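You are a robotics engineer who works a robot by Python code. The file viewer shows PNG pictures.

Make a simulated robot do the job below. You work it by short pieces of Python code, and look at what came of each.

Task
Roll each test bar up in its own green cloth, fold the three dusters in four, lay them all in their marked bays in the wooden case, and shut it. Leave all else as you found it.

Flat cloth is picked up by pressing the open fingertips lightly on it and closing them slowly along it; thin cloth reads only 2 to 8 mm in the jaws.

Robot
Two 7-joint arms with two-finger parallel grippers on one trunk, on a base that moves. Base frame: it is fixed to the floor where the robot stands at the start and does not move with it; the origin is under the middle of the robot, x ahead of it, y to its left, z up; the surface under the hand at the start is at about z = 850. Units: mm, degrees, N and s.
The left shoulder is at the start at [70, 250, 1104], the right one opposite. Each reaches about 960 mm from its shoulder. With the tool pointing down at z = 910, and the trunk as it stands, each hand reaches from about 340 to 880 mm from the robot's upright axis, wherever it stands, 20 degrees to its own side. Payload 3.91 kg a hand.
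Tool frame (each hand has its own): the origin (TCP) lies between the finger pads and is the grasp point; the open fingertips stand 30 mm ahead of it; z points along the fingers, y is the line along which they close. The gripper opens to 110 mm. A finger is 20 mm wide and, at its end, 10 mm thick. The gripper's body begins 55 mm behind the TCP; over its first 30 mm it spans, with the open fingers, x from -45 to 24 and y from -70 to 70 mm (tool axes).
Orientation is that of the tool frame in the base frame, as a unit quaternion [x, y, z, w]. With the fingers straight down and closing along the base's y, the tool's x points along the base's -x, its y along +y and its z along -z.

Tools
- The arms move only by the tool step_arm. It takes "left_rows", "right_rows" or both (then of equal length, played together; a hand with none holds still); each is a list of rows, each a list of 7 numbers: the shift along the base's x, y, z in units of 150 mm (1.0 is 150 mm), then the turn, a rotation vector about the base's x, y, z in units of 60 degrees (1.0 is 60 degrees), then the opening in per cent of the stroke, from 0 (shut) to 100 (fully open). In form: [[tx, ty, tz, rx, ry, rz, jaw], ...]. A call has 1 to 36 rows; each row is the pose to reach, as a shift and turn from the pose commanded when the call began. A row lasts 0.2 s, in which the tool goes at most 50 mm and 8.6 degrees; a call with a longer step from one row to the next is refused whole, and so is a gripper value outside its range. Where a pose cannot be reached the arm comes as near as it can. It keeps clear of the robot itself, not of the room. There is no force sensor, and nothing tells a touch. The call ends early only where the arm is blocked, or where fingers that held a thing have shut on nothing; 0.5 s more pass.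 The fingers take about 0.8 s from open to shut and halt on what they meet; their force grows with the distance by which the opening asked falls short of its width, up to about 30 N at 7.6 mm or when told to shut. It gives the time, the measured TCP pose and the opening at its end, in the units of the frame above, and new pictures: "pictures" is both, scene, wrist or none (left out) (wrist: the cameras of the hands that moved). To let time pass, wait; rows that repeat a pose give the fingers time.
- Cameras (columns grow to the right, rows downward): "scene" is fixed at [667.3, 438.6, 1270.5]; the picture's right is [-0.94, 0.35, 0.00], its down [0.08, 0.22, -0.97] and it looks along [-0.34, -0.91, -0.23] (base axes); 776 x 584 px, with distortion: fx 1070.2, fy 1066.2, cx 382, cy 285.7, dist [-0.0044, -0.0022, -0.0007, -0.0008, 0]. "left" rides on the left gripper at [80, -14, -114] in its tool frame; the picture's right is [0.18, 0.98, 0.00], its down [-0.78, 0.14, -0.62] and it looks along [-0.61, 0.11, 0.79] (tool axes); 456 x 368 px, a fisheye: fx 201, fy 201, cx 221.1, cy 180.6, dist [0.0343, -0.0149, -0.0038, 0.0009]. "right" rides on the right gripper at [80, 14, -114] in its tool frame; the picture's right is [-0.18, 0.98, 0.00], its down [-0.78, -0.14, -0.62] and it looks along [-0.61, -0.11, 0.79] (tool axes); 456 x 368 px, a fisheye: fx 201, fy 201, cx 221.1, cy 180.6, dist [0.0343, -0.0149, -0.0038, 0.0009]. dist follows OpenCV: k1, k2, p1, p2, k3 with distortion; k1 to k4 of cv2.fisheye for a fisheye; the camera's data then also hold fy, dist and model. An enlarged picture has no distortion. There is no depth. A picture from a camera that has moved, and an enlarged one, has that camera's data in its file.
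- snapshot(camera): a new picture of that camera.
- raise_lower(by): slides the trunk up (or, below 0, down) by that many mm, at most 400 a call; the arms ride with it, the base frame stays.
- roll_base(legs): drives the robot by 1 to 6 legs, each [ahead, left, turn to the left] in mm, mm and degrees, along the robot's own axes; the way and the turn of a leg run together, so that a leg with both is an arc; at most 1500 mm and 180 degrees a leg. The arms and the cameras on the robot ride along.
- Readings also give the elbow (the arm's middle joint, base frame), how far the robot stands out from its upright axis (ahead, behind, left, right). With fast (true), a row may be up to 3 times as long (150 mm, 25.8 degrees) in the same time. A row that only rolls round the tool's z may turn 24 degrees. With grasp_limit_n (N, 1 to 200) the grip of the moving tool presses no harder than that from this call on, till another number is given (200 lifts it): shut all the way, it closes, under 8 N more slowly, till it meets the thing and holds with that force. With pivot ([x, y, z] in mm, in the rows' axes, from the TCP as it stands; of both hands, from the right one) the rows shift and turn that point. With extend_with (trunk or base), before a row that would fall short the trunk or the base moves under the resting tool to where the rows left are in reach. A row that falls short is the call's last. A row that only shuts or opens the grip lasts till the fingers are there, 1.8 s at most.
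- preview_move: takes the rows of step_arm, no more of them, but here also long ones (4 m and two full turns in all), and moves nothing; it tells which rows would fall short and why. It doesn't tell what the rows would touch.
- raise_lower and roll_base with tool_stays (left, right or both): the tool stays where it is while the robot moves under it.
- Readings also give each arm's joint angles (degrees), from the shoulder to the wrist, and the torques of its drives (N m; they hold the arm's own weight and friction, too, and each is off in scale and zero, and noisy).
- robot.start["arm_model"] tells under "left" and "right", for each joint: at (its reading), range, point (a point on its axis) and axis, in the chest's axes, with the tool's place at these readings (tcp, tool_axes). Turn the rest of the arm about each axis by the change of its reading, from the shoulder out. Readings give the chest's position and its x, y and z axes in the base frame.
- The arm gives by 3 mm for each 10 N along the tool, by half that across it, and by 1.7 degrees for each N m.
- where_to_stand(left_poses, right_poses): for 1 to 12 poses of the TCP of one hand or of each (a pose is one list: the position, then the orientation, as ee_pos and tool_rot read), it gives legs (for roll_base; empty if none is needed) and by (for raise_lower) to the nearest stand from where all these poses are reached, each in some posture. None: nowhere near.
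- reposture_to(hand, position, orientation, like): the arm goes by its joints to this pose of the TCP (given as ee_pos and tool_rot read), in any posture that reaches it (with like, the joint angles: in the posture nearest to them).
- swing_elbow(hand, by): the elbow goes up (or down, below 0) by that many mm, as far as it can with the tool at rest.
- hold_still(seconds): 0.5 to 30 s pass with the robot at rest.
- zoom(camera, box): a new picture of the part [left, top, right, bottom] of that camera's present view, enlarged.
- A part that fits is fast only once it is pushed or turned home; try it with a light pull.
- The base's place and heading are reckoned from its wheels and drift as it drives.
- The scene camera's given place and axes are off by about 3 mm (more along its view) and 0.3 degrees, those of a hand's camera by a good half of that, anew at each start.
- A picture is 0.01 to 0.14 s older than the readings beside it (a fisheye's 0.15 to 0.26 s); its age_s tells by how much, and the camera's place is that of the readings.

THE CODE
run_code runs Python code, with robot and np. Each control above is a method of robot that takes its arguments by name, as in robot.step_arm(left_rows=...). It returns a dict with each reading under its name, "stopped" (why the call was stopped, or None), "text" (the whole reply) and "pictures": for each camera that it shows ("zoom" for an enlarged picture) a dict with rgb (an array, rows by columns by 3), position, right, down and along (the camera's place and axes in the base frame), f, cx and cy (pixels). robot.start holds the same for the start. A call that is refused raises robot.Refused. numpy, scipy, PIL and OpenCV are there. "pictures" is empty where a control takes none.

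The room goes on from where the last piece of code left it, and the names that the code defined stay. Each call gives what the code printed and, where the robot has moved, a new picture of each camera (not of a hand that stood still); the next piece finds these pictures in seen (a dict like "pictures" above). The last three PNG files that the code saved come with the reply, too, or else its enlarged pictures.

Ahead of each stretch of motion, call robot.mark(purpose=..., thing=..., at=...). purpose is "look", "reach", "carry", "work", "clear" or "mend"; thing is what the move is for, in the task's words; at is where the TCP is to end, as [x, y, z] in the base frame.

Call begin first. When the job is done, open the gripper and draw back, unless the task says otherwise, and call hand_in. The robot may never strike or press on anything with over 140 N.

Request:
begin()

```text
The code runs in /workdir/runs/start0.
time_s: 0.0
left_ee_pos: [579.8, -38.6, 1246.6]
left_tool_rot: [-0.005, 1.0, 0.002, -0.002]
left_width: 110.0
left_joint angles: [133.6, 4.2, -108.1, 64.9, -45.2, 97.7, -122.7]
left_joint torques: [23.34, 4.37, 5.59, -6.02, -0.07, -0.08, -0.04]
left_elbow: [363.9, 260.1, 1376.0]
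right_ee_pos: [351.6, -457.2, 1095.6]
right_tool_rot: [0.002, 1.0, 0.001, -0.005]
right_width: 110.0
right_joint angles: [24.1, 119.5, -9.4, 124.9, 121.9, -88.5, 25.8]
right_joint torques: [4.6, 16.45, 6.48, -5.02, 0.02, -0.03, 0.16]
right_elbow: [8.9, -600.3, 1288.9]
trunk travel left (down, up): [-539.0, 401.0]
robot x, y, heading: [-1.5, 0.2, 0.1]
stands out: [630.0, 290.0, 340.0, 690.0]
chest position: [2.9, -1.8, 1103.6]
chest axes: [[1.0, 0.0001, -0.0028], [-0.0001, 1.0, 0.0018], [0.0028, -0.0018, 1.0]]
at 0 s; pictures: scene, right, left
```

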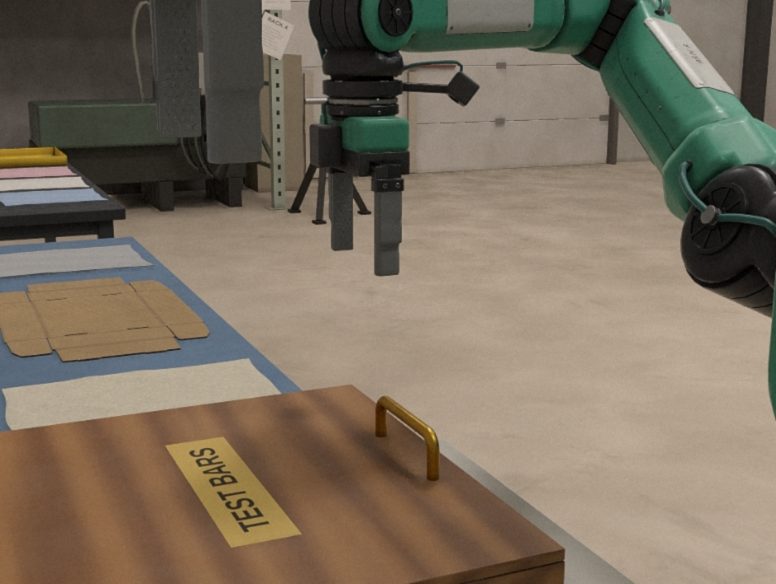

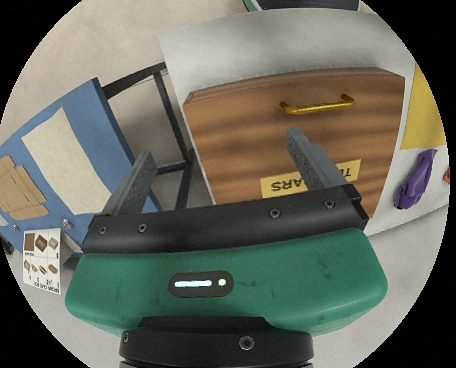

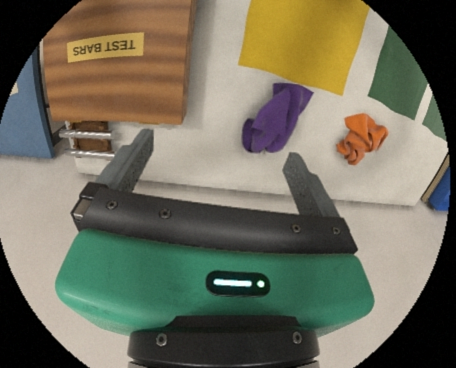

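```python
import numpy as np, cv2, json
from PIL import Image
s=robot.start
print(s.keys())
print(s['text'])
for k,v in s['pictures'].items():
    print(k,{a:(b if a!='rgb' else b.shape) for a,b in v.items()})
print(s['arm_model'])
for k in ['left','right']:
    im=s['pictures'][k]['rgb']
    Image.fromarray(im).resize((456*3,368*3),Image.LANCZOS).save(f'{k}0.png')
```

```text
dict_keys(['stopped', 'text', 'time_s', 'left_ee_pos', 'left_tool_rot', 'left_width', 'left_joint angles', 'left_joint torques', 'left_elbow', 'right_ee_pos', 'right_tool_rot', 'right_width', 'right_joint angles', 'right_joint torques', 'right_elbow', 'trunk travel left (down, up)', 'robot x, y, heading', 'stands out', 'chest position', 'chest axes', 'pictures', 'arm_model'])
time_s: 0.0
left_ee_pos: [579.8, -38.6, 1246.6]
left_tool_rot: [-0.005, 1.0, 0.002, -0.002]
left_width: 110.0
left_joint angles: [133.6, 4.2, -108.1, 64.9, -45.2, 97.7, -122.7]
left_joint torques: [23.34, 4.37, 5.59, -6.02, -0.07, -0.08, -0.04]
left_elbow: [363.9, 260.1, 1376.0]
right_ee_pos: [351.6, -457.2, 1095.6]
right_tool_rot: [0.002, 1.0, 0.001, -0.005]
right_width: 110.0
right_joint angles: [24.1, 119.5, -9.4, 124.9, 121.9, -88.5, 25.8]
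right_joint torques: [4.6, 16.45, 6.48, -5.02, 0.02, -0.03, 0.16]
right_elbow: [8.9, -600.3, 1288.9]
trunk travel left (down, up): [-539.0, 401.0]
robot x, y, heading: [-1.5, 0.2, 0.1]
stands out: [630.0, 290.0, 340.0, 690.0]
chest position: [2.9, -1.8, 1103.6]
chest axes: [[1.0, 0.0001, -0.0028], [-0.0001, 1.0, 0.0018], [0.0028, -0.0018, 1.0]]
scene {'position': array([ 667.3,  438.6, 1270.5]), 'right': array([-0.9368,  0.3499,  0.    ]), 'down': array([ 0.081 ,  0.2168, -0.9728]), 'along': array([-0.3404, -0.9113, -0.2315]), 'f': 1070.2, 'cx': 382.0, 'cy': 285.7, 'fy': 1066.2, 'dist': array([-0.0044, -0.0022, -0.0007, -0.0008,  0.    ]), 'model': 'radial', 'age_s': 0.103, 'rgb': (584, 776, 3)}
right {'position': array([ 272.7, -444.2, 1209.7]), 'right': array([ 1.815e-01,  9.834e-01, -2.000e-04]), 'down': array([ 0.7823, -0.1443,  0.6059]), 'along': array([ 0.5959, -0.1101, -0.7955]), 'f': 201.0, 'cx': 221.1, 'cy': 180.6, 'fy': 201.0, 'dist': array([ 0.0343, -0.0149, -0.0038,  0.0009]), 'model': 'fisheye', 'age_s': 0.245, 'rgb': (368, 456, 3)}
left {'position': array([ 499.9,  -54.1, 1361.4]), 'right': array([-0.1903,  0.9817,  0.0036]), 'down': array([0.7768, 0.1483, 0.6119]), 'along': array([ 0.6003,  0.1192, -0.7909]), 'f': 201.0, 'cx': 221.1, 'cy': 180.6, 'fy': 201.0, 'dist': array([ 0.0343, -0.0149, -0.0038,  0.0009]), 'model': 'fisheye', 'age_s': 0.197, 'rgb': (368, 456, 3)}
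{'left': {'at': [133.64, 4.19, -108.05, 64.9, -45.21, 97.69, -122.75], 'range': [[-66.0, 170.0], [-23.0, 147.0], [-147.0, 147.0], [2.0, 144.0], [-164.0, 164.0], [-115.0, 115.0], [-172.0, 172.0]], 'point': [[67.0, 176.4, 0.2], [67.0, 252.0, 0.1], [153.3, 260.9, 82.9], [360.2, 262.8, 272.7], [435.5, 174.2, 302.7], [572.6, -34.0, 336.7], [572.7, -34.0, 281.7]], 'axis': [[0.0, -1.0, 0.0018], [-0.6922, 0.0013, 0.7217], [-0.7198, -0.0744, -0.6902], [0.6417, 0.3078, -0.7025], [-0.545, 0.8274, -0.1354], [0.835, 0.5502, 0.001], [-0.0017, 0.0007, 1.0]], 'slides': [False, False, False, False, False, False, False], 'tcp': [572.9, -34.1, 146.7], 'tool_axes': [[-0.9999, -0.0111, -0.0017], [-0.0111, 0.9999, -0.0007], [0.0017, -0.0007, -1.0]]}, 'right': {'at': [24.07, 119.51, -9.38, 124.86, 121.91, -88.48, 25.83], 'range': [[-66.0, 170.0], [-23.0, 147.0], [-147.0, 147.0], [2.0, 144.0], [-164.0, 164.0], [-115.0, 115.0], [-172.0, 172.0]], 'point': [[66.9, -172.4, 0.8], [66.9, -248.0, 1.0], [42.7, -352.3, 55.1], [5.3, -597.4, 186.8], [119.6, -561.5, 193.6], [346.5, -452.9, 185.7], [346.2, -453.0, 130.7]], 'axis': [[0.0, -1.0, 0.0018], [-0.9119, -0.0007, -0.4103], [-0.2021, -0.8695, 0.4507], [-0.2037, 0.4875, 0.8491], [0.9015, 0.4316, -0.0315], [0.4317, -0.902, -0.0011], [-0.005, -0.0012, -1.0]], 'slides': [False, False, False, False, False, False, False], 'tcp': [345.5, -453.1, -4.3], 'tool_axes': [[-1.0, 0.0044, 0.005], [0.0044, 1.0, -0.0012], [-0.005, -0.0012, -1.0]]}}
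at 0 s; pictures: left0.png, right0.png
```

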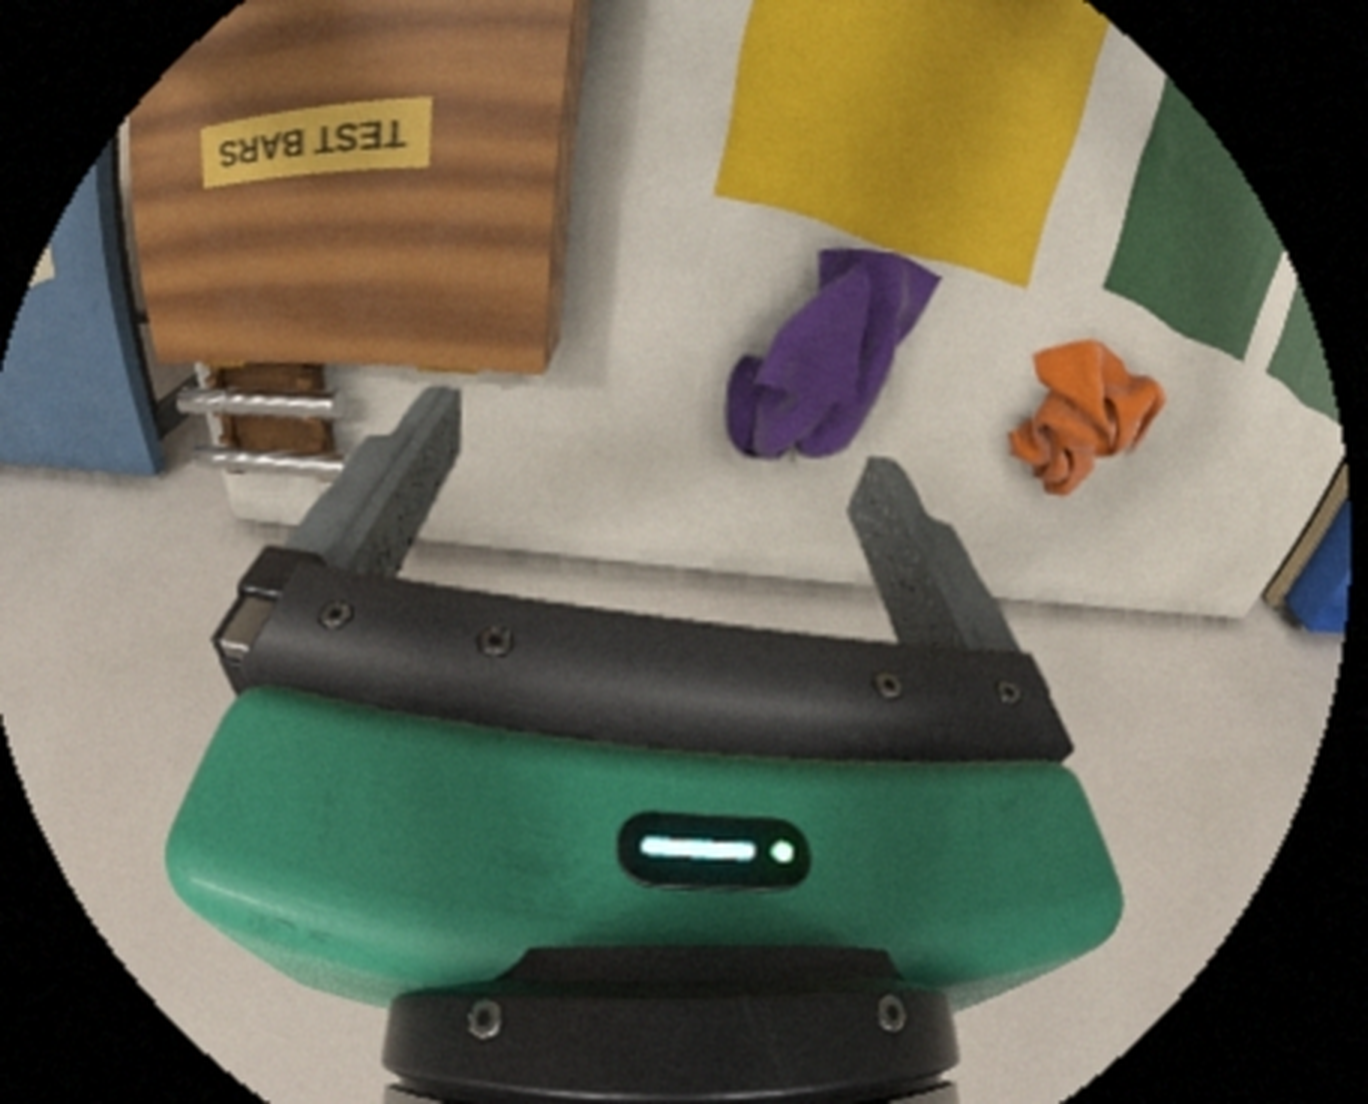

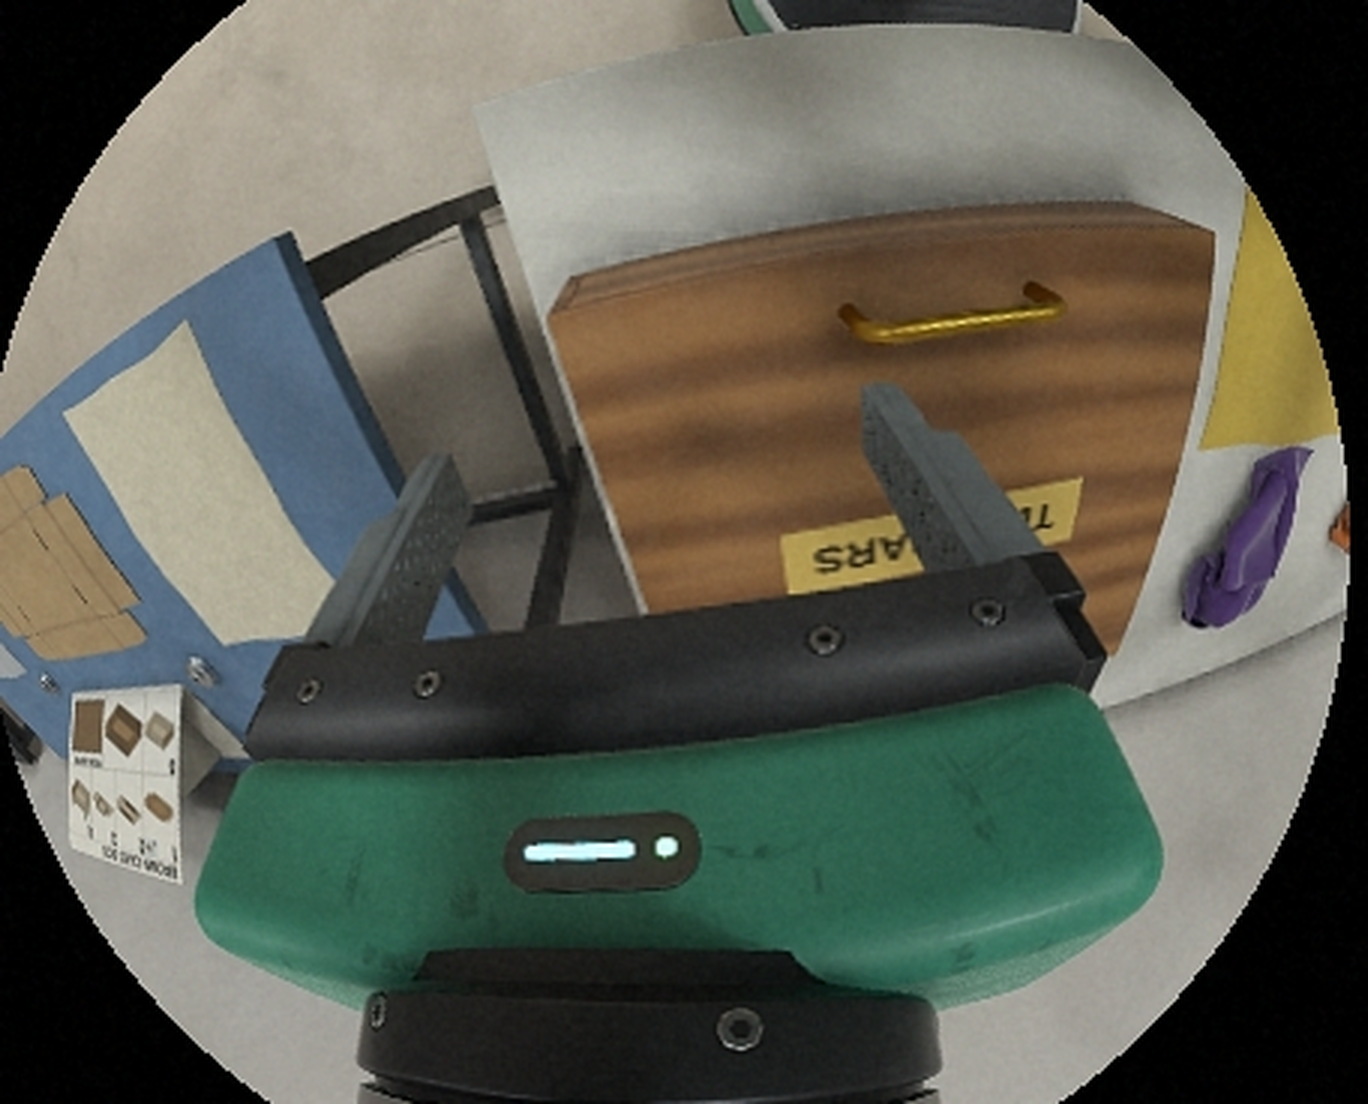

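```python
from scipy.spatial.transform import Rotation as R
def cam_R(c): return np.stack([c['right'],c['down'],c['along']],1).astype(float)
def proj(c,P):
    P=np.atleast_2d(np.asarray(P,float)); X=(P-np.array(c['position']))@cam_R(c)
    f=c['f']; fy=c.get('fy',f); d=c.get('dist',None); m=c.get('model',None)
    if m=='fisheye':
        r=np.hypot(X[:,0],X[:,1]); th=np.arctan2(r,X[:,2])
        thd=th*(1+d[0]*th**2+d[1]*th**4+d[2]*th**6+d[3]*th**8)
        sc=thd/np.maximum(r,1e-9)
        u=f*X[:,0]*sc+c['cx']; v=fy*X[:,1]*sc+c['cy']
        bad=th>1.35
    else:
        z=np.where(X[:,2]>1,X[:,2],np.nan)
        x=X[:,0]/z;y=X[:,1]/z
        if d is not None and m=='radial':
            r2=x*x+y*y; k=1+d[0]*r2+d[1]*r2**2+d[4]*r2**3
            x,y=x*k+2*d[2]*x*y+d[3]*(r2+2*x*x), y*k+d[2]*(r2+2*y*y)+2*d[3]*x*y
            bad=~(r2<1.5)
        else: bad=~np.isfinite(x)
        u=f*x+c['cx']; v=fy*y+c['cy']
    u=np.where(bad,-1e4,u); v=np.where(bad,-1e4,v)
    return np.stack([u,v],1)
def ray(c,uv):
    uv=np.atleast_2d(np.asarray(uv,float)); f=c['f']; fy=c.get('fy',f); d=c.get('dist',None); m=c.get('model',None)
    x=(uv[:,0]-c['cx'])/f; y=(uv[:,1]-c['cy'])/fy
    if m=='fisheye':
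        thd=np.hypot(x,y); th=thd.copy()
        for _ in range(20): th=thd/(1+d[0]*th**2+d[1]*th**4+d[2]*th**6+d[3]*th**8)
        s=np.sin(th)/np.maximum(thd,1e-9)
        X=np.stack([x*s,y*s,np.cos(th)],1)
    else:
        if m=='radial':
            K=np.array([[f,0,c['cx']],[0,fy,c['cy']],[0,0,1]])
            p=cv2.undistortPoints(uv.reshape(-1,1,2),K,np.array(d,float)).reshape(-1,2); x,y=p[:,0],p[:,1]
        X=np.stack([x,y,np.ones_like(x)],1); X/=np.linalg.norm(X,axis=1,keepdims=True)
    return X@cam_R(c).T
def onz(c,uv,z):
    D=ray(c,uv); p=np.array(c['position'],float); t=(z-p[2])/D[:,2]
    return p+D*t[:,None]
def tri(obs):
    A=np.zeros((3,3));b=np.zeros(3)
    for c,uv in obs:
        d=ray(c,uv)[0]; M=np.eye(3)-np.outer(d,d); A+=M; b+=M@np.array(c['position'])
    P=np.linalg.solve(A,b)
    err=[float(np.linalg.norm(np.cross(P-np.array(c['position']),ray(c,uv)[0]))) for c,uv in obs]
    return P.round(1),np.round(err,1)
def ortho(c,z,xr,yr,s=1.0,grid=50,name=None):
    # picture: up = +x, left = +y
    xs=np.arange(xr[1],xr[0],-1/s); ys=np.arange(yr[1],yr[0],-1/s)
    Y,X=np.meshgrid(ys,xs); P=np.stack([X.ravel(),Y.ravel(),np.full(X.size,z)],1)
    uv=proj(c,P).reshape(X.shape+(2,)).astype(np.float32)
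    im=cv2.remap(np.ascontiguousarray(c['rgb']),uv[...,0],uv[...,1],cv2.INTER_CUBIC)
    if grid:
        ov=im.copy()
        for x in range(int(np.ceil(xr[0]/grid))*grid,int(xr[1])+1,grid):
            r=int(round((xr[1]-x)*s)); cv2.line(ov,(0,r),(im.shape[1],r),(0,255,255),1)
        for y in range(int(np.ceil(yr[0]/grid))*grid,int(yr[1])+1,grid):
            q=int(round((yr[1]-y)*s)); cv2.line(ov,(q,0),(q,im.shape[0]),(0,255,255),1)
        im=cv2.addWeighted(im,0.75,ov,0.25,0)
        for x in range(int(np.ceil(xr[0]/grid))*grid,int(xr[1])+1,grid):
            r=int(round((xr[1]-x)*s)); cv2.putText(im,str(x),(2,r-2),0,0.4,(255,0,0),1,cv2.LINE_AA)
        for y in range(int(np.ceil(yr[0]/grid))*grid,int(yr[1])+1,grid):
            q=int(round((yr[1]-y)*s)); cv2.putText(im,str(y),(q+2,12),0,0.4,(255,0,0),1,cv2.LINE_AA)
    if name: Image.fromarray(im).save(name)
    return im
P0=s['pictures']
ortho(P0['left'],850,(150,1100),(-800,800),0.9,100,'a.png')
ortho(P0['right'],850,(150,1100),(-1100,500),0.9,100,'b.png')
```

```text
at 0 s; pictures: a.png, b.png
```

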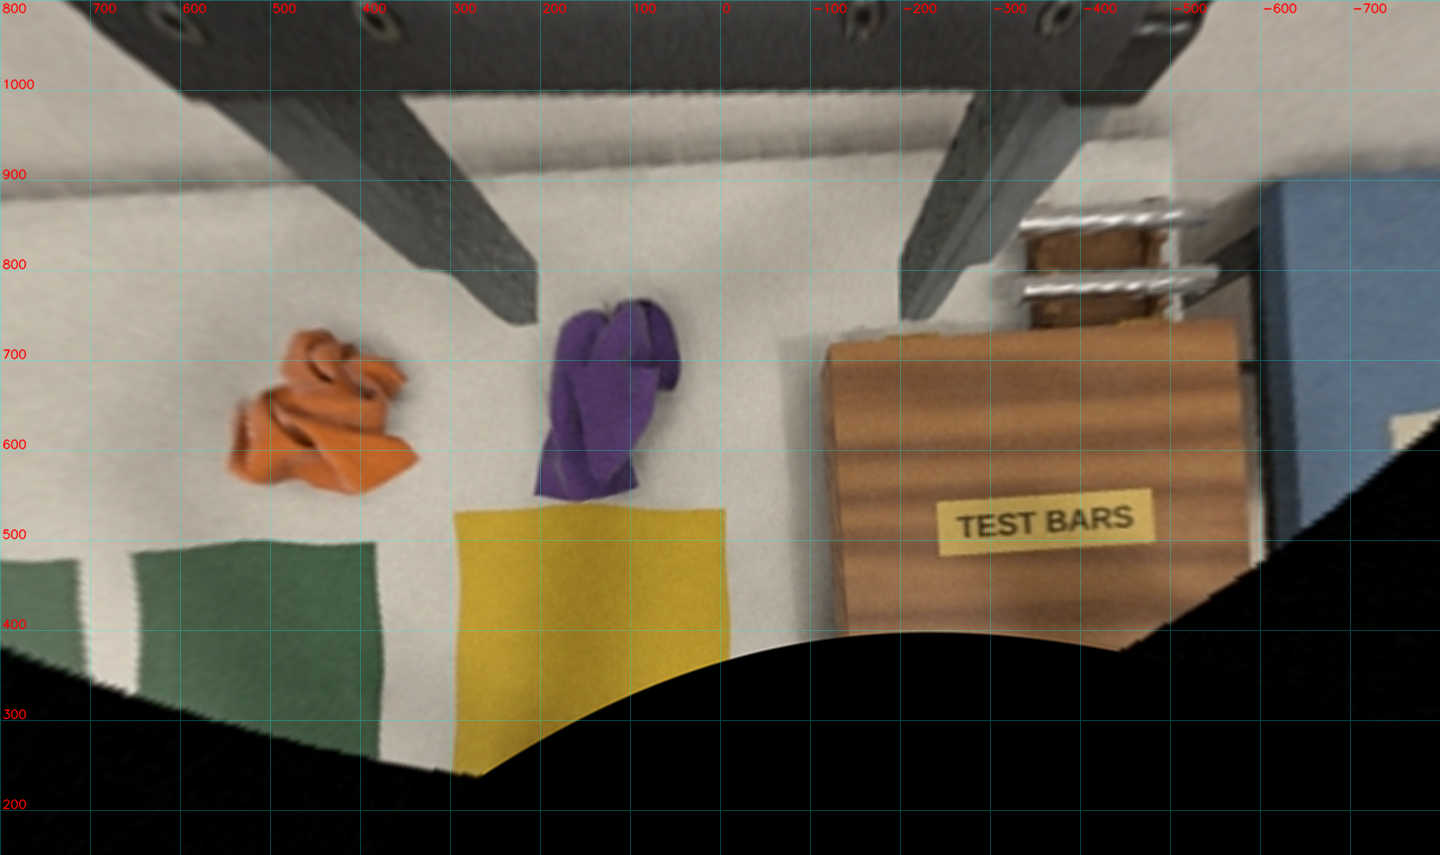

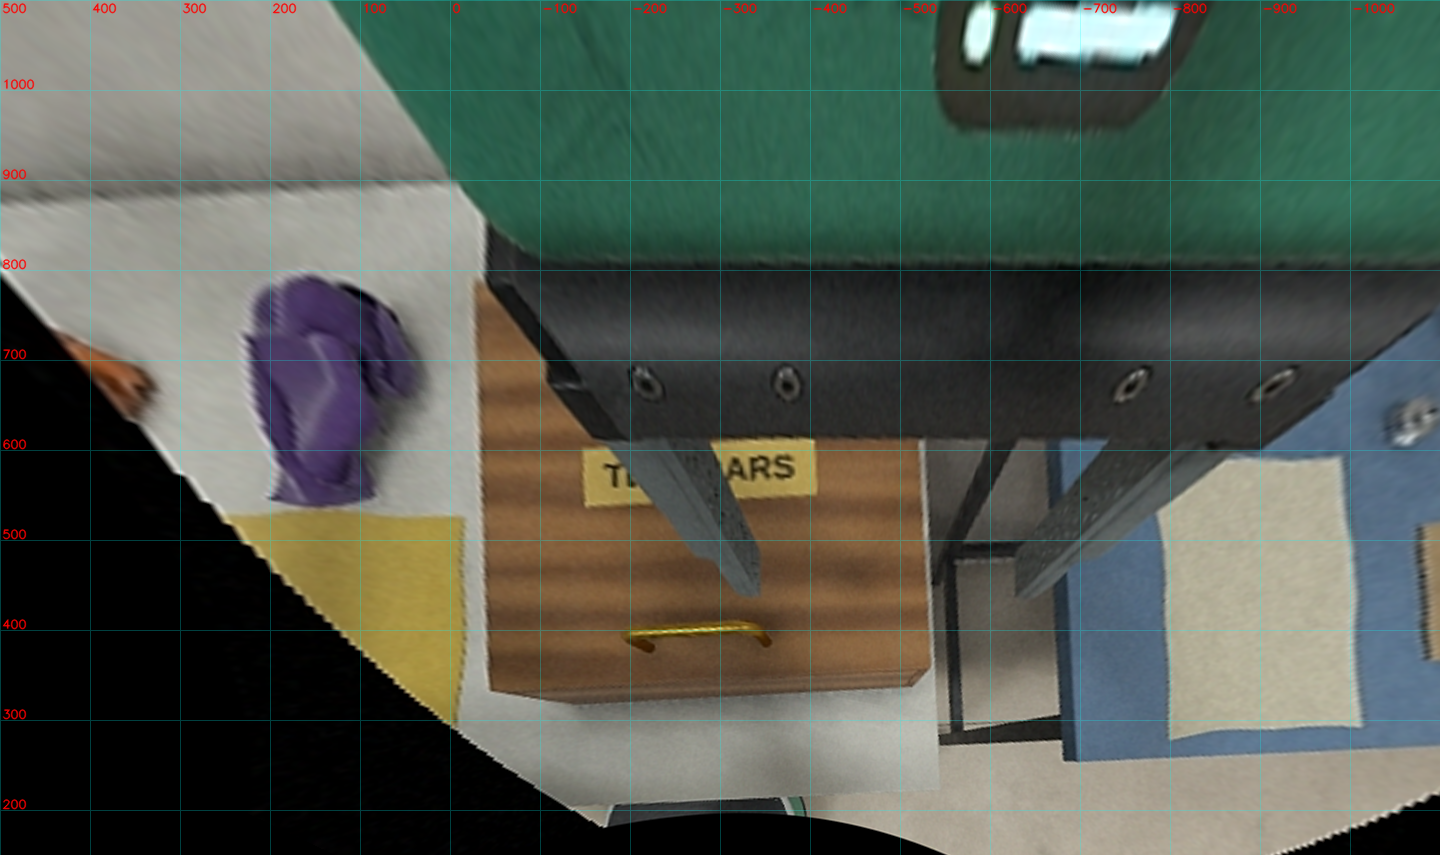

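```python
z=robot.zoom(camera='left',box=[40,90,150,180])
print(z['text']); c=z['pictures']['zoom']; print({a:(b if a!='rgb' else b.shape) for a,b in c.items()})
Image.fromarray(c['rgb']).save('a.png'); Zbars=c
z=robot.zoom(camera='left',box=[220,0,456,190]); c=z['pictures']['zoom'];Image.fromarray(c['rgb']).save('b.png'); Zd=c
z=robot.zoom(camera='right',box=[150,0,456,220]); c=z['pictures']['zoom'];Image.fromarray(c['rgb']).save('c.png'); Zc=c
```

```text
2.27 times; it has an f, cx and cy of its own
{'position': array([ 499.9,  -54.1, 1361.4]), 'right': array([-0.1903,  0.9817,  0.0036]), 'down': array([0.7768, 0.1483, 0.6119]), 'along': array([ 0.6003,  0.1192, -0.7909]), 'f': 456.8, 'cx': 623.8, 'cy': 384.7, 'age_s': 0.197, 'rgb': (456, 456, 3)}
at 0 s; pictures: a.png, b.png, c.png
```

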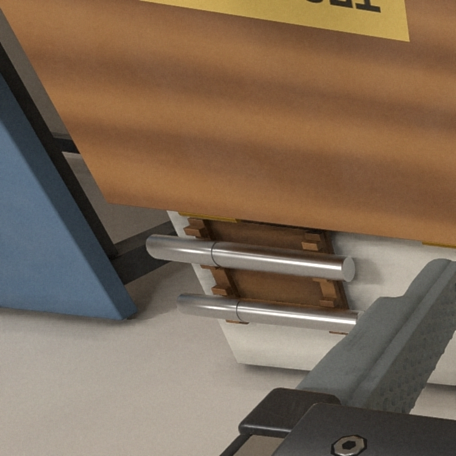

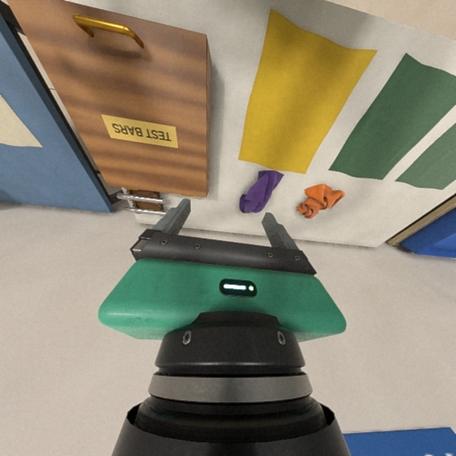

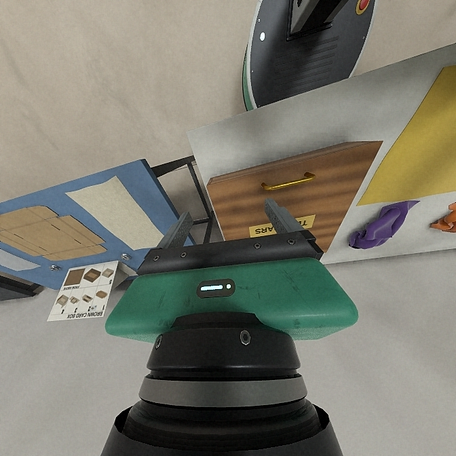

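```python
for c in (Zd,Zc): print(c['f'],c['cx'],c['cy'])
def zoom(cam,box):
    return robot.zoom(camera=cam,box=[int(round(b)) for b in box])['pictures']['zoom']
for box in ([200,0,290,80],[290,0,380,80],[370,20,456,120],[230,70,320,160],[320,90,400,170]):
    c=zoom('left',box); print(box,c['f'],c['cx'],c['cy'])
def mosaic(cs,z,xr,yr,s=1.0,grid=50,name=None):
    xs=np.arange(xr[1],xr[0],-1/s); ys=np.arange(yr[1],yr[0],-1/s)
    Y,X=np.meshgrid(ys,xs); P=np.stack([X.ravel(),Y.ravel(),np.full(X.size,z)],1)
    im=np.zeros(X.shape+(3,),np.uint8)
    for c in sorted(cs,key=lambda c:(c.get('model')!='fisheye')*c['f'] if c.get('model')!='fisheye' else 150):
        uv=proj(c,P).reshape(X.shape+(2,)).astype(np.float32)
        h,w=c['rgb'].shape[:2]
        ok=(uv[...,0]>=1)&(uv[...,0]<w-2)&(uv[...,1]>=1)&(uv[...,1]<h-2)
        o=cv2.remap(np.ascontiguousarray(c['rgb']),uv[...,0],uv[...,1],cv2.INTER_CUBIC)
        if c.get('model')=='fisheye': ok&=o.sum(2)>20
        im[ok]=o[ok]
    raw=im.copy()
    if grid:
        ov=im.copy()
        for x in range(int(np.ceil(xr[0]/grid))*grid,int(xr[1])+1,grid):
            r=int(round((xr[1]-x)*s)); cv2.line(ov,(0,r),(im.shape[1],r),(0,255,255),1)
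        for y in range(int(np.ceil(yr[0]/grid))*grid,int(yr[1])+1,grid):
            q=int(round((yr[1]-y)*s)); cv2.line(ov,(q,0),(q,im.shape[0]),(0,255,255),1)
        im=cv2.addWeighted(im,0.8,ov,0.2,0)
        for x in range(int(np.ceil(xr[0]/grid))*grid,int(xr[1])+1,grid):
            r=int(round((xr[1]-x)*s)); cv2.putText(im,str(x),(2,r-2),0,0.4,(255,0,0),1,cv2.LINE_AA)
        for y in range(int(np.ceil(yr[0]/grid))*grid,int(yr[1])+1,grid):
            q=int(round((yr[1]-y)*s)); cv2.putText(im,str(y),(q+2,12),0,0.4,(255,0,0),1,cv2.LINE_AA)
    if name: Image.fromarray(im).save(name)
    return raw
cs=[Zd,Zbars]+[zoom('left',b) for b in ([200,0,290,80],[290,0,380,80],[370,20,456,120],[230,70,320,160],[320,90,400,170],[100,0,220,100],[20,0,120,100],[140,90,240,180],[380,100,456,210])]
mosaic(cs,850,(100,1000),(-600,1200),0.85,100,'a.png');
```

```text
106.3 227.8 227.8
106.3 227.8 227.8
[200, 0, 290, 80] 607.1 121.5 786.3
[290, 0, 380, 80] 259.4 -100.5 556.2
[370, 20, 456, 120] 258.3 -98.1 553.8
[230, 70, 320, 160] 811.0 -31.4 539.2
[320, 90, 400, 170] 568.4 -302.7 436.1
at 0 s; pictures: a.png
```

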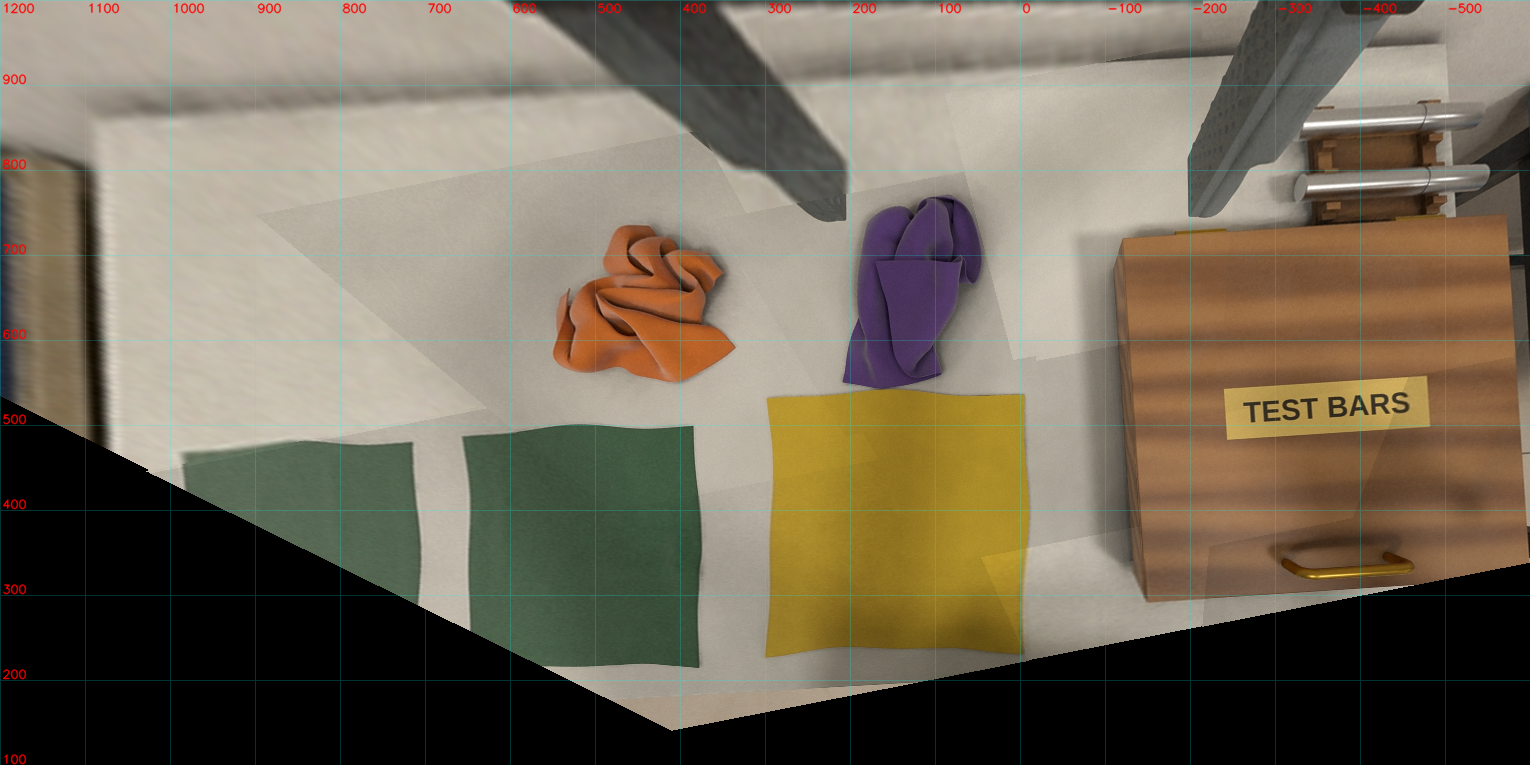

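```python
def zoom_at(cam,c0,P,half):
    uv=proj(c0,P)[0]
    h,w=c0['rgb'].shape[:2]
    b=[max(0,uv[0]-half),max(0,uv[1]-half),min(w,uv[0]+half),min(h,uv[1]+half)]
    return zoom(cam,b)
def save(c,name,sc=2,marks=None):
    im=c['rgb'] if isinstance(c,dict) else c
    im=cv2.resize(np.ascontiguousarray(im),None,fx=sc,fy=sc,interpolation=cv2.INTER_CUBIC)
    if marks is not None:
        for uv in proj(c,marks): cv2.drawMarker(im,(int((uv[0]+.5)*sc),int((uv[1]+.5)*sc)),(255,0,0),cv2.MARKER_CROSS,10,1)
    Image.fromarray(im).save(name)
Zb=zoom('left',[58,118,122,166]); print(Zb['f']); save(Zb,'a.png',2)
S=P0['scene'];Lc=P0['left'];Rc=P0['right']
# lid corners
print('front right',tri([(S,(352,384)),(Rc,(549/3,316/3))]))
print('front left',tri([(S,(565,549)),(Rc,(1215/3,233/3))]))
print('handle foot R',tri([(S,(381,434)),(Rc,(850/3,314/3))]))
print('handle foot L',tri([(S,(433,478)),(Rc,(1035/3,292/3))]))
print('label',tri([(S,(166,445)),(Lc,(204/3,187/3))]),tri([(S,(222,437)),(Lc,(201/3,128/3)),(Rc,(780/3,535/3))]),tri([(S,(301,534)),(Lc,(432/3,97/3)),(Rc,(1083/3,477/3))]))
print('back left',tri([(Lc,(546/3,372/3)),(Rc,(1113/3,655/3))]))
print('yellow corner',tri([(Lc,(715/3,194/3)),(Rc,(1199/3,450/3))]))
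Zs=zoom('scene',[340,370,480,500]); save(Zs,'b.png',1)
Zf=zoom('scene',[290,90,490,290]); save(Zf,'c.png',1)
```

```text
842.5
front right (array([ 341.8, -512.4,  930.7]), array([1.8, 1.8]))
front left (array([ 321.2, -134. ,  931.7]), array([0.9, 0.9]))
handle foot R (array([ 364. , -371.2,  932.9]), array([1.7, 1.7]))
handle foot L (array([ 359.2, -269.5,  933.2]), array([1.4, 1.4]))
label (array([ 546.1, -402.8,  937.6]), array([2.3, 2.3])) (array([ 495.2, -415.2,  929.4]), array([2.8, 4.1, 4. ])) (array([ 483.2, -213.4,  931.1]), array([2.5, 3.4, 3.5]))
back left (array([ 687.3, -109.7,  921.1]), array([0.5, 0.5]))
yellow corner (array([534.6,  -1.9, 841.7]), array([1.2, 1.2]))
at 0 s; pictures: a.png, b.png, c.png
```

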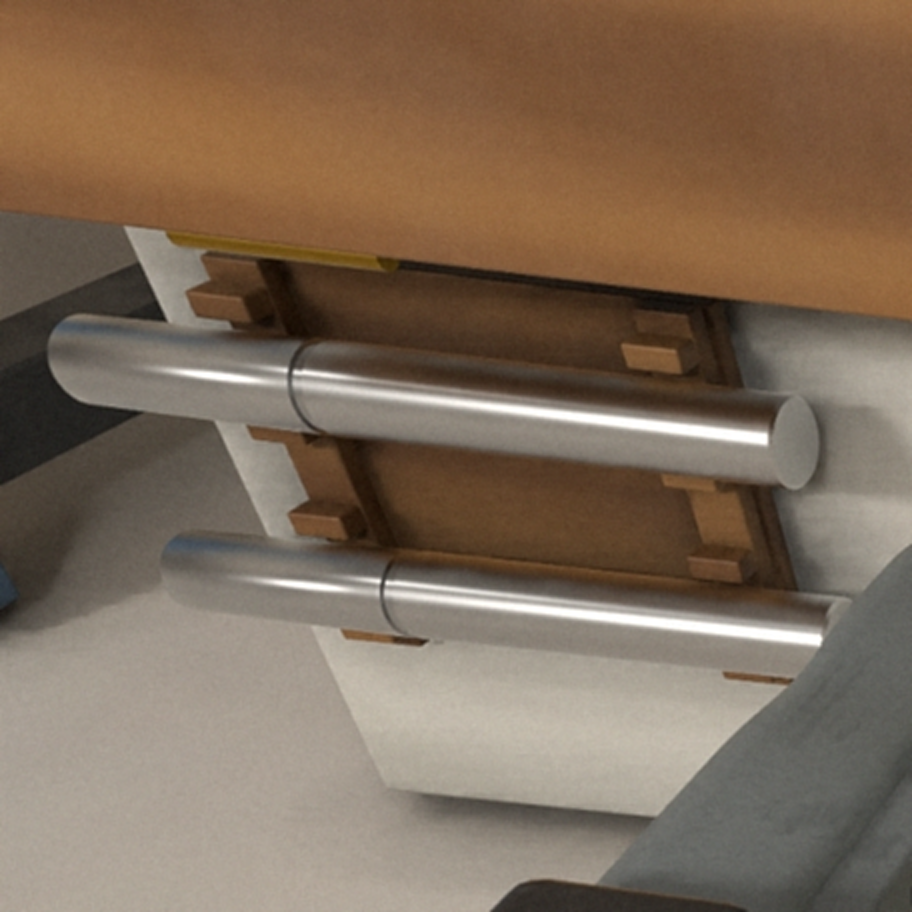

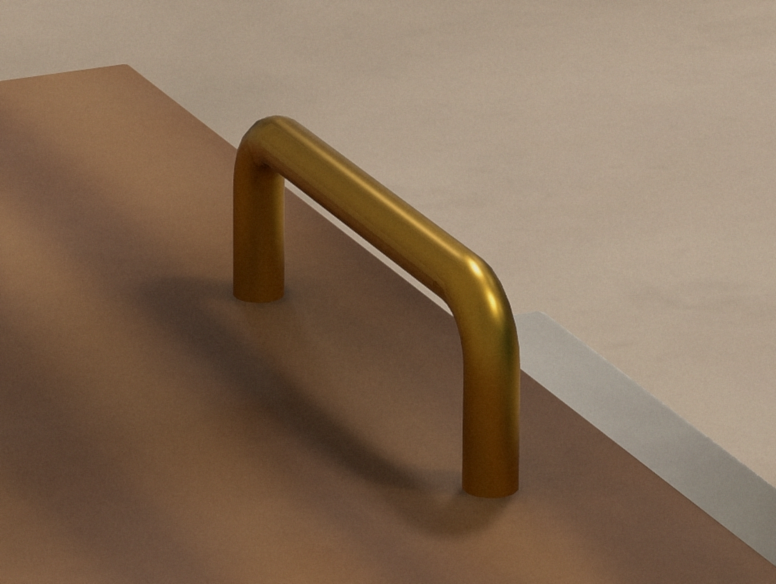

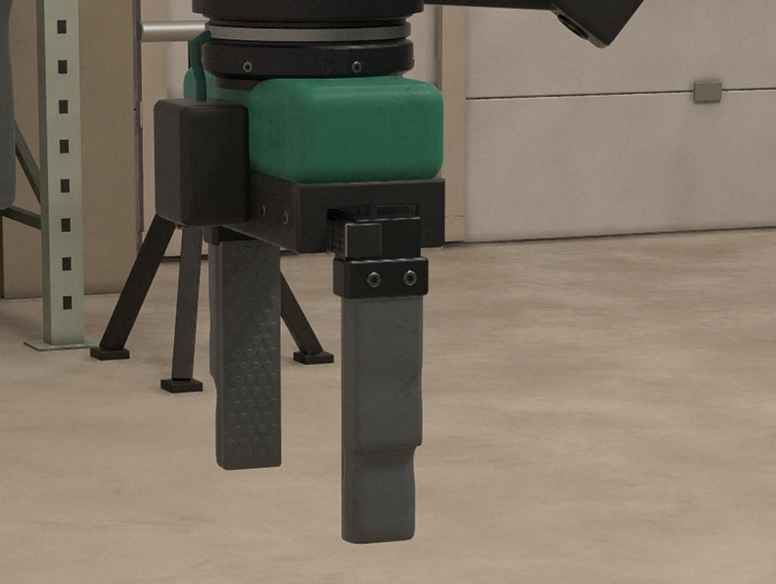

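```python
c=zoom('right',[200,0,400,60]); print(c['f'],c['cx'],c['cy']); save(c,'a.png',2); Zbase=c
c=zoom('right',[90,20,220,200]); save(c,'b.png',2); Zleg=c
def T(yaw=0,tilt=0,tdir=0):
    # tool down, turned by yaw about z; then fingers tilted by 'tilt' toward the horizontal direction tdir
    r=R.from_euler('z',yaw,degrees=True)*R.from_quat([0,1,0,0])
    a=np.radians(tdir); ax=np.array([np.sin(a),-np.cos(a),0])
    return R.from_rotvec(ax*np.radians(tilt))*r
print(T(0,30,0).apply([0,0,1]))
for uv in ([(797/2,442/2)],[(68/2,358/2)],[(180/2,570/2)],[(843/2,636/2)]):
    print([onz(Zb,uv,z)[0].round(0) for z in (875,885,895)])
for tl in (0,20,30):
    lp=[list([762,-408,900])+list(T(-87,tl,0).as_quat())]
    rp=[list([830,-400,900])+list(T(93,tl,0).as_quat())]
    print(tl,robot.where_to_stand(left_poses=lp,right_poses=rp)['text'])
```

```text
199.3 28.5 427.2
[ 0.5        0.        -0.8660254]
[array([ 766., -315.,  875.]), array([ 760., -310.,  885.]), array([ 755., -304.,  895.])]
[array([ 778., -521.,  875.]), array([ 773., -511.,  885.]), array([ 767., -502.,  895.])]
[array([ 848., -516.,  875.]), array([ 841., -506.,  885.]), array([ 834., -497.,  895.])]
[array([ 834., -312.,  875.]), array([ 827., -307.,  885.]), array([ 820., -301.,  895.])]
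0 legs: [[225.0, -150.0, 0.0], [0.0, 0.0, -15.0]]
by: 100.0
20 legs: [[225.0, -150.0, 0.0], [0.0, 0.0, -15.0]]
by: 100.0
30 legs: [[150.0, -150.0, 0.0], [0.0, 0.0, -15.0]]
by: 0.0
at 0 s; pictures: scene, a.png, b.png
```

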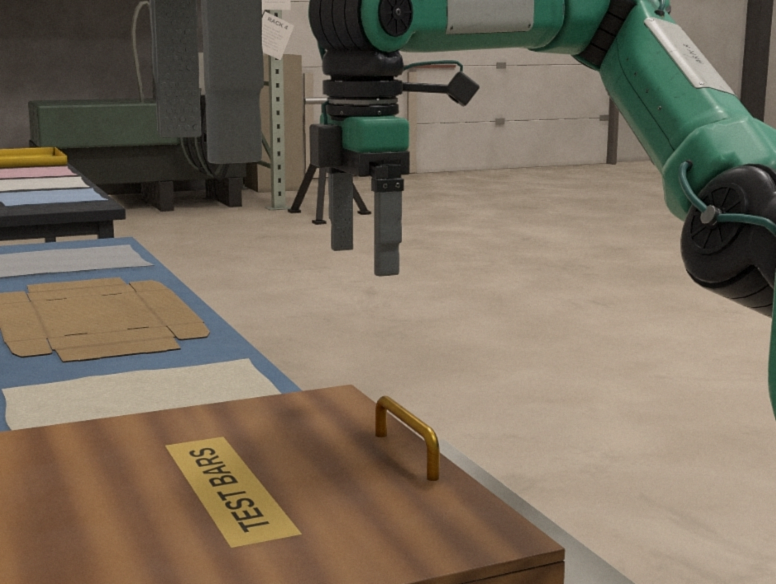

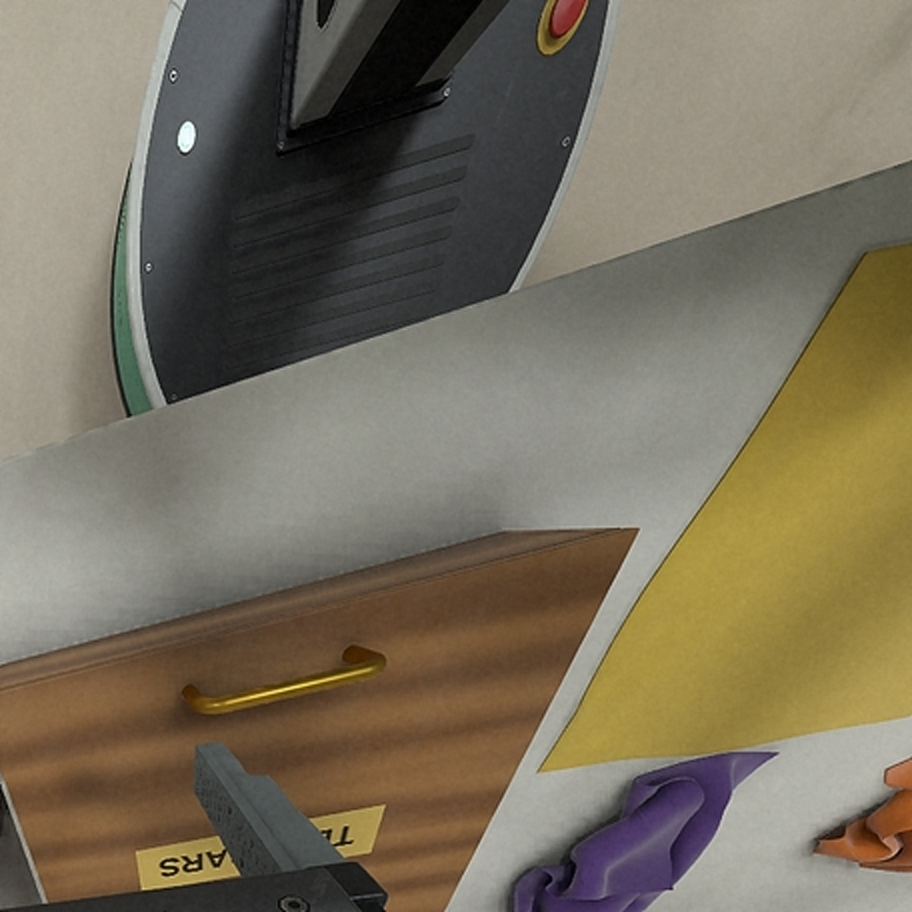

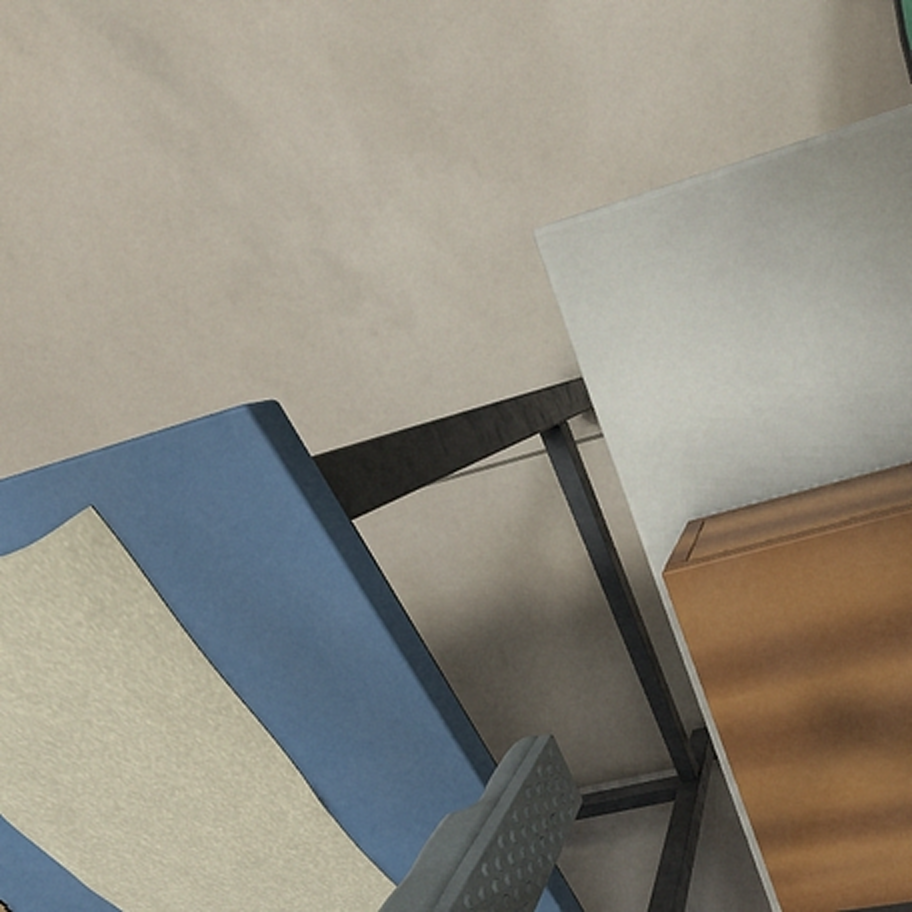

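```python
mosaic([Zc,Zbase,Zleg],280,(-400,500),(-800,400),0.8,100,'a.png');
AM=s['arm_model']
def fk(h,q):
    m=AM[h]; M=np.eye(4); pts=[]; axs=[]
    for i in range(7):
        a=np.array(m['axis'][i],float); a/=np.linalg.norm(a); p=np.array(m['point'][i],float)
        pts.append(M[:3,:3]@p+M[:3,3]); axs.append(M[:3,:3]@a)
        r=R.from_rotvec(a*np.radians(q[i]-m['at'][i])).as_matrix()
        A=np.eye(4);A[:3,:3]=r;A[:3,3]=p-r@p; M=M@A
    tcp=M[:3,:3]@np.array(m['tcp'])+M[:3,3]
    Rt=M[:3,:3]@np.array(m['tool_axes']).T
    return tcp,Rt,np.array(pts),np.array(axs)
def ik(h,p,rot,q0,chest=(0,0,1104),head=0,iters=150):
    Rh=R.from_euler('z',head,degrees=True)
    pc=Rh.inv().apply(np.array(p,float)-np.array(chest,float)); Rc_=(Rh.inv()*rot).as_matrix()
    q=np.array(q0,float); rg=np.array(AM[h]['range']); 
    for it in range(iters):
        t,Rt,pts,axs=fk(h,q)
        e=np.r_[(pc-t)/300,R.from_matrix(Rc_@Rt.T).as_rotvec()]
        J=np.vstack([np.cross(axs,t-pts).T/300,axs.T])
        Ji=J.T@np.linalg.inv(J@J.T+1e-3*np.eye(6))
        mid=rg.mean(1); hw=(rg[:,1]-rg[:,0])/2
        g=-((q-mid)/hw)**5*0.1*(it<iters-30)
        dq=Ji@e+(np.eye(7)-Ji@J)@g
        dq*=min(1,0.2/max(1e-9,np.abs(dq).max()))
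        q=np.clip(q+np.degrees(dq),rg[:,0]+2,rg[:,1]-2)
    t,Rt,pts,axs=fk(h,q)
    return q.round(0),round(float(np.linalg.norm(pc-t)),1),round(float(np.degrees(R.from_matrix(Rc_@Rt.T).magnitude())),1),(Rh.apply(pts[3])+chest).round(0)
qL=s['left_joint angles'];qR=s['right_joint angles']
for ch in [(0,0,1104),(80,-150,1104),(120,-200,1104),(150,-150,1104)]:
  for hd in (0,-15):
    print(ch,hd,'L',ik('left',[760,-408,900],T(-87,20,0),qL,ch,hd),'R',ik('right',[830,-404,900],T(93,20,0),qR,ch,hd))
print(robot.preview_move(right_rows=[[0.5,0,0,0,0,0,50]])['text'])
```

```text
(0, 0, 1104) 0 L (array([  89.,  -19., -108.,   15.,  -94.,   71., -169.]), 356.8, 58.9, array([ 439.,  103., 1091.])) R (array([-64., 145.,  35.,  53., 131., -48., -85.]), 111.6, 9.7, array([ 374., -468., 1238.]))
(0, 0, 1104) -15 L (array([  89.,  -17., -108.,   15.,  -90.,   72., -168.]), 161.3, 48.5, array([ 4.590e+02, -1.000e+00,  1.096e+03])) R (array([-64., 145.,  49.,  50., 123., -50., -82.]), 310.5, 25.5, array([ 242., -546., 1242.]))
(80, -150, 1104) 0 L (array([  93.,  -21., -105.,   36.,  -93.,   73., -170.]), 72.9, 37.0, array([ 513.,  -59., 1121.])) R (array([-64., 145.,  47.,  80., 102., -49., -49.]), 60.1, 5.8, array([ 455., -615., 1241.]))
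(80, -150, 1104) -15 L (array([  99.,   -3., -112.,   60.,  -91.,   72., -170.]), 0.1, 16.8, array([ 580.,  -66., 1162.])) R (array([-64., 145.,  57.,  75., 101., -51., -51.]), 255.6, 22.8, array([ 322., -695., 1244.]))
(120, -200, 1104) 0 L (array([  99.,  -15., -110.,   60.,  -91.,   71., -170.]), 0.1, 19.5, array([ 564.,  -72., 1161.])) R (array([-64., 145.,  50.,  89.,  94., -52., -37.]), 56.5, 5.7, array([ 495., -665., 1242.]))
(120, -200, 1104) -15 L (array([ 104.,    5., -114.,   78.,  -92.,   70., -170.]), 0.0, 7.2, array([ 631.,  -62., 1193.])) R (array([-64., 145.,  60.,  83.,  94., -53., -40.]), 242.1, 22.6, array([ 362., -744., 1245.]))
(150, -150, 1104) 0 L (array([  98.,  -21., -108.,   56.,  -91.,   73., -170.]), 9.9, 18.3, array([ 580.,  -59., 1153.])) R (array([-62., 145.,  43.,  95.,  95., -48., -38.]), 0.0, 0.0, array([ 517., -618., 1253.]))
(150, -150, 1104) -15 L (array([ 102.,   -2., -112.,   74.,  -93.,   73., -170.]), 0.0, 4.9, array([ 651.,  -55., 1181.])) R (array([-64., 145.,  58.,  86.,  95., -52., -43.]), 176.8, 16.9, array([ 392., -694., 1244.]))
every row is in reach
at 0 s; pictures: scene, a.png
```

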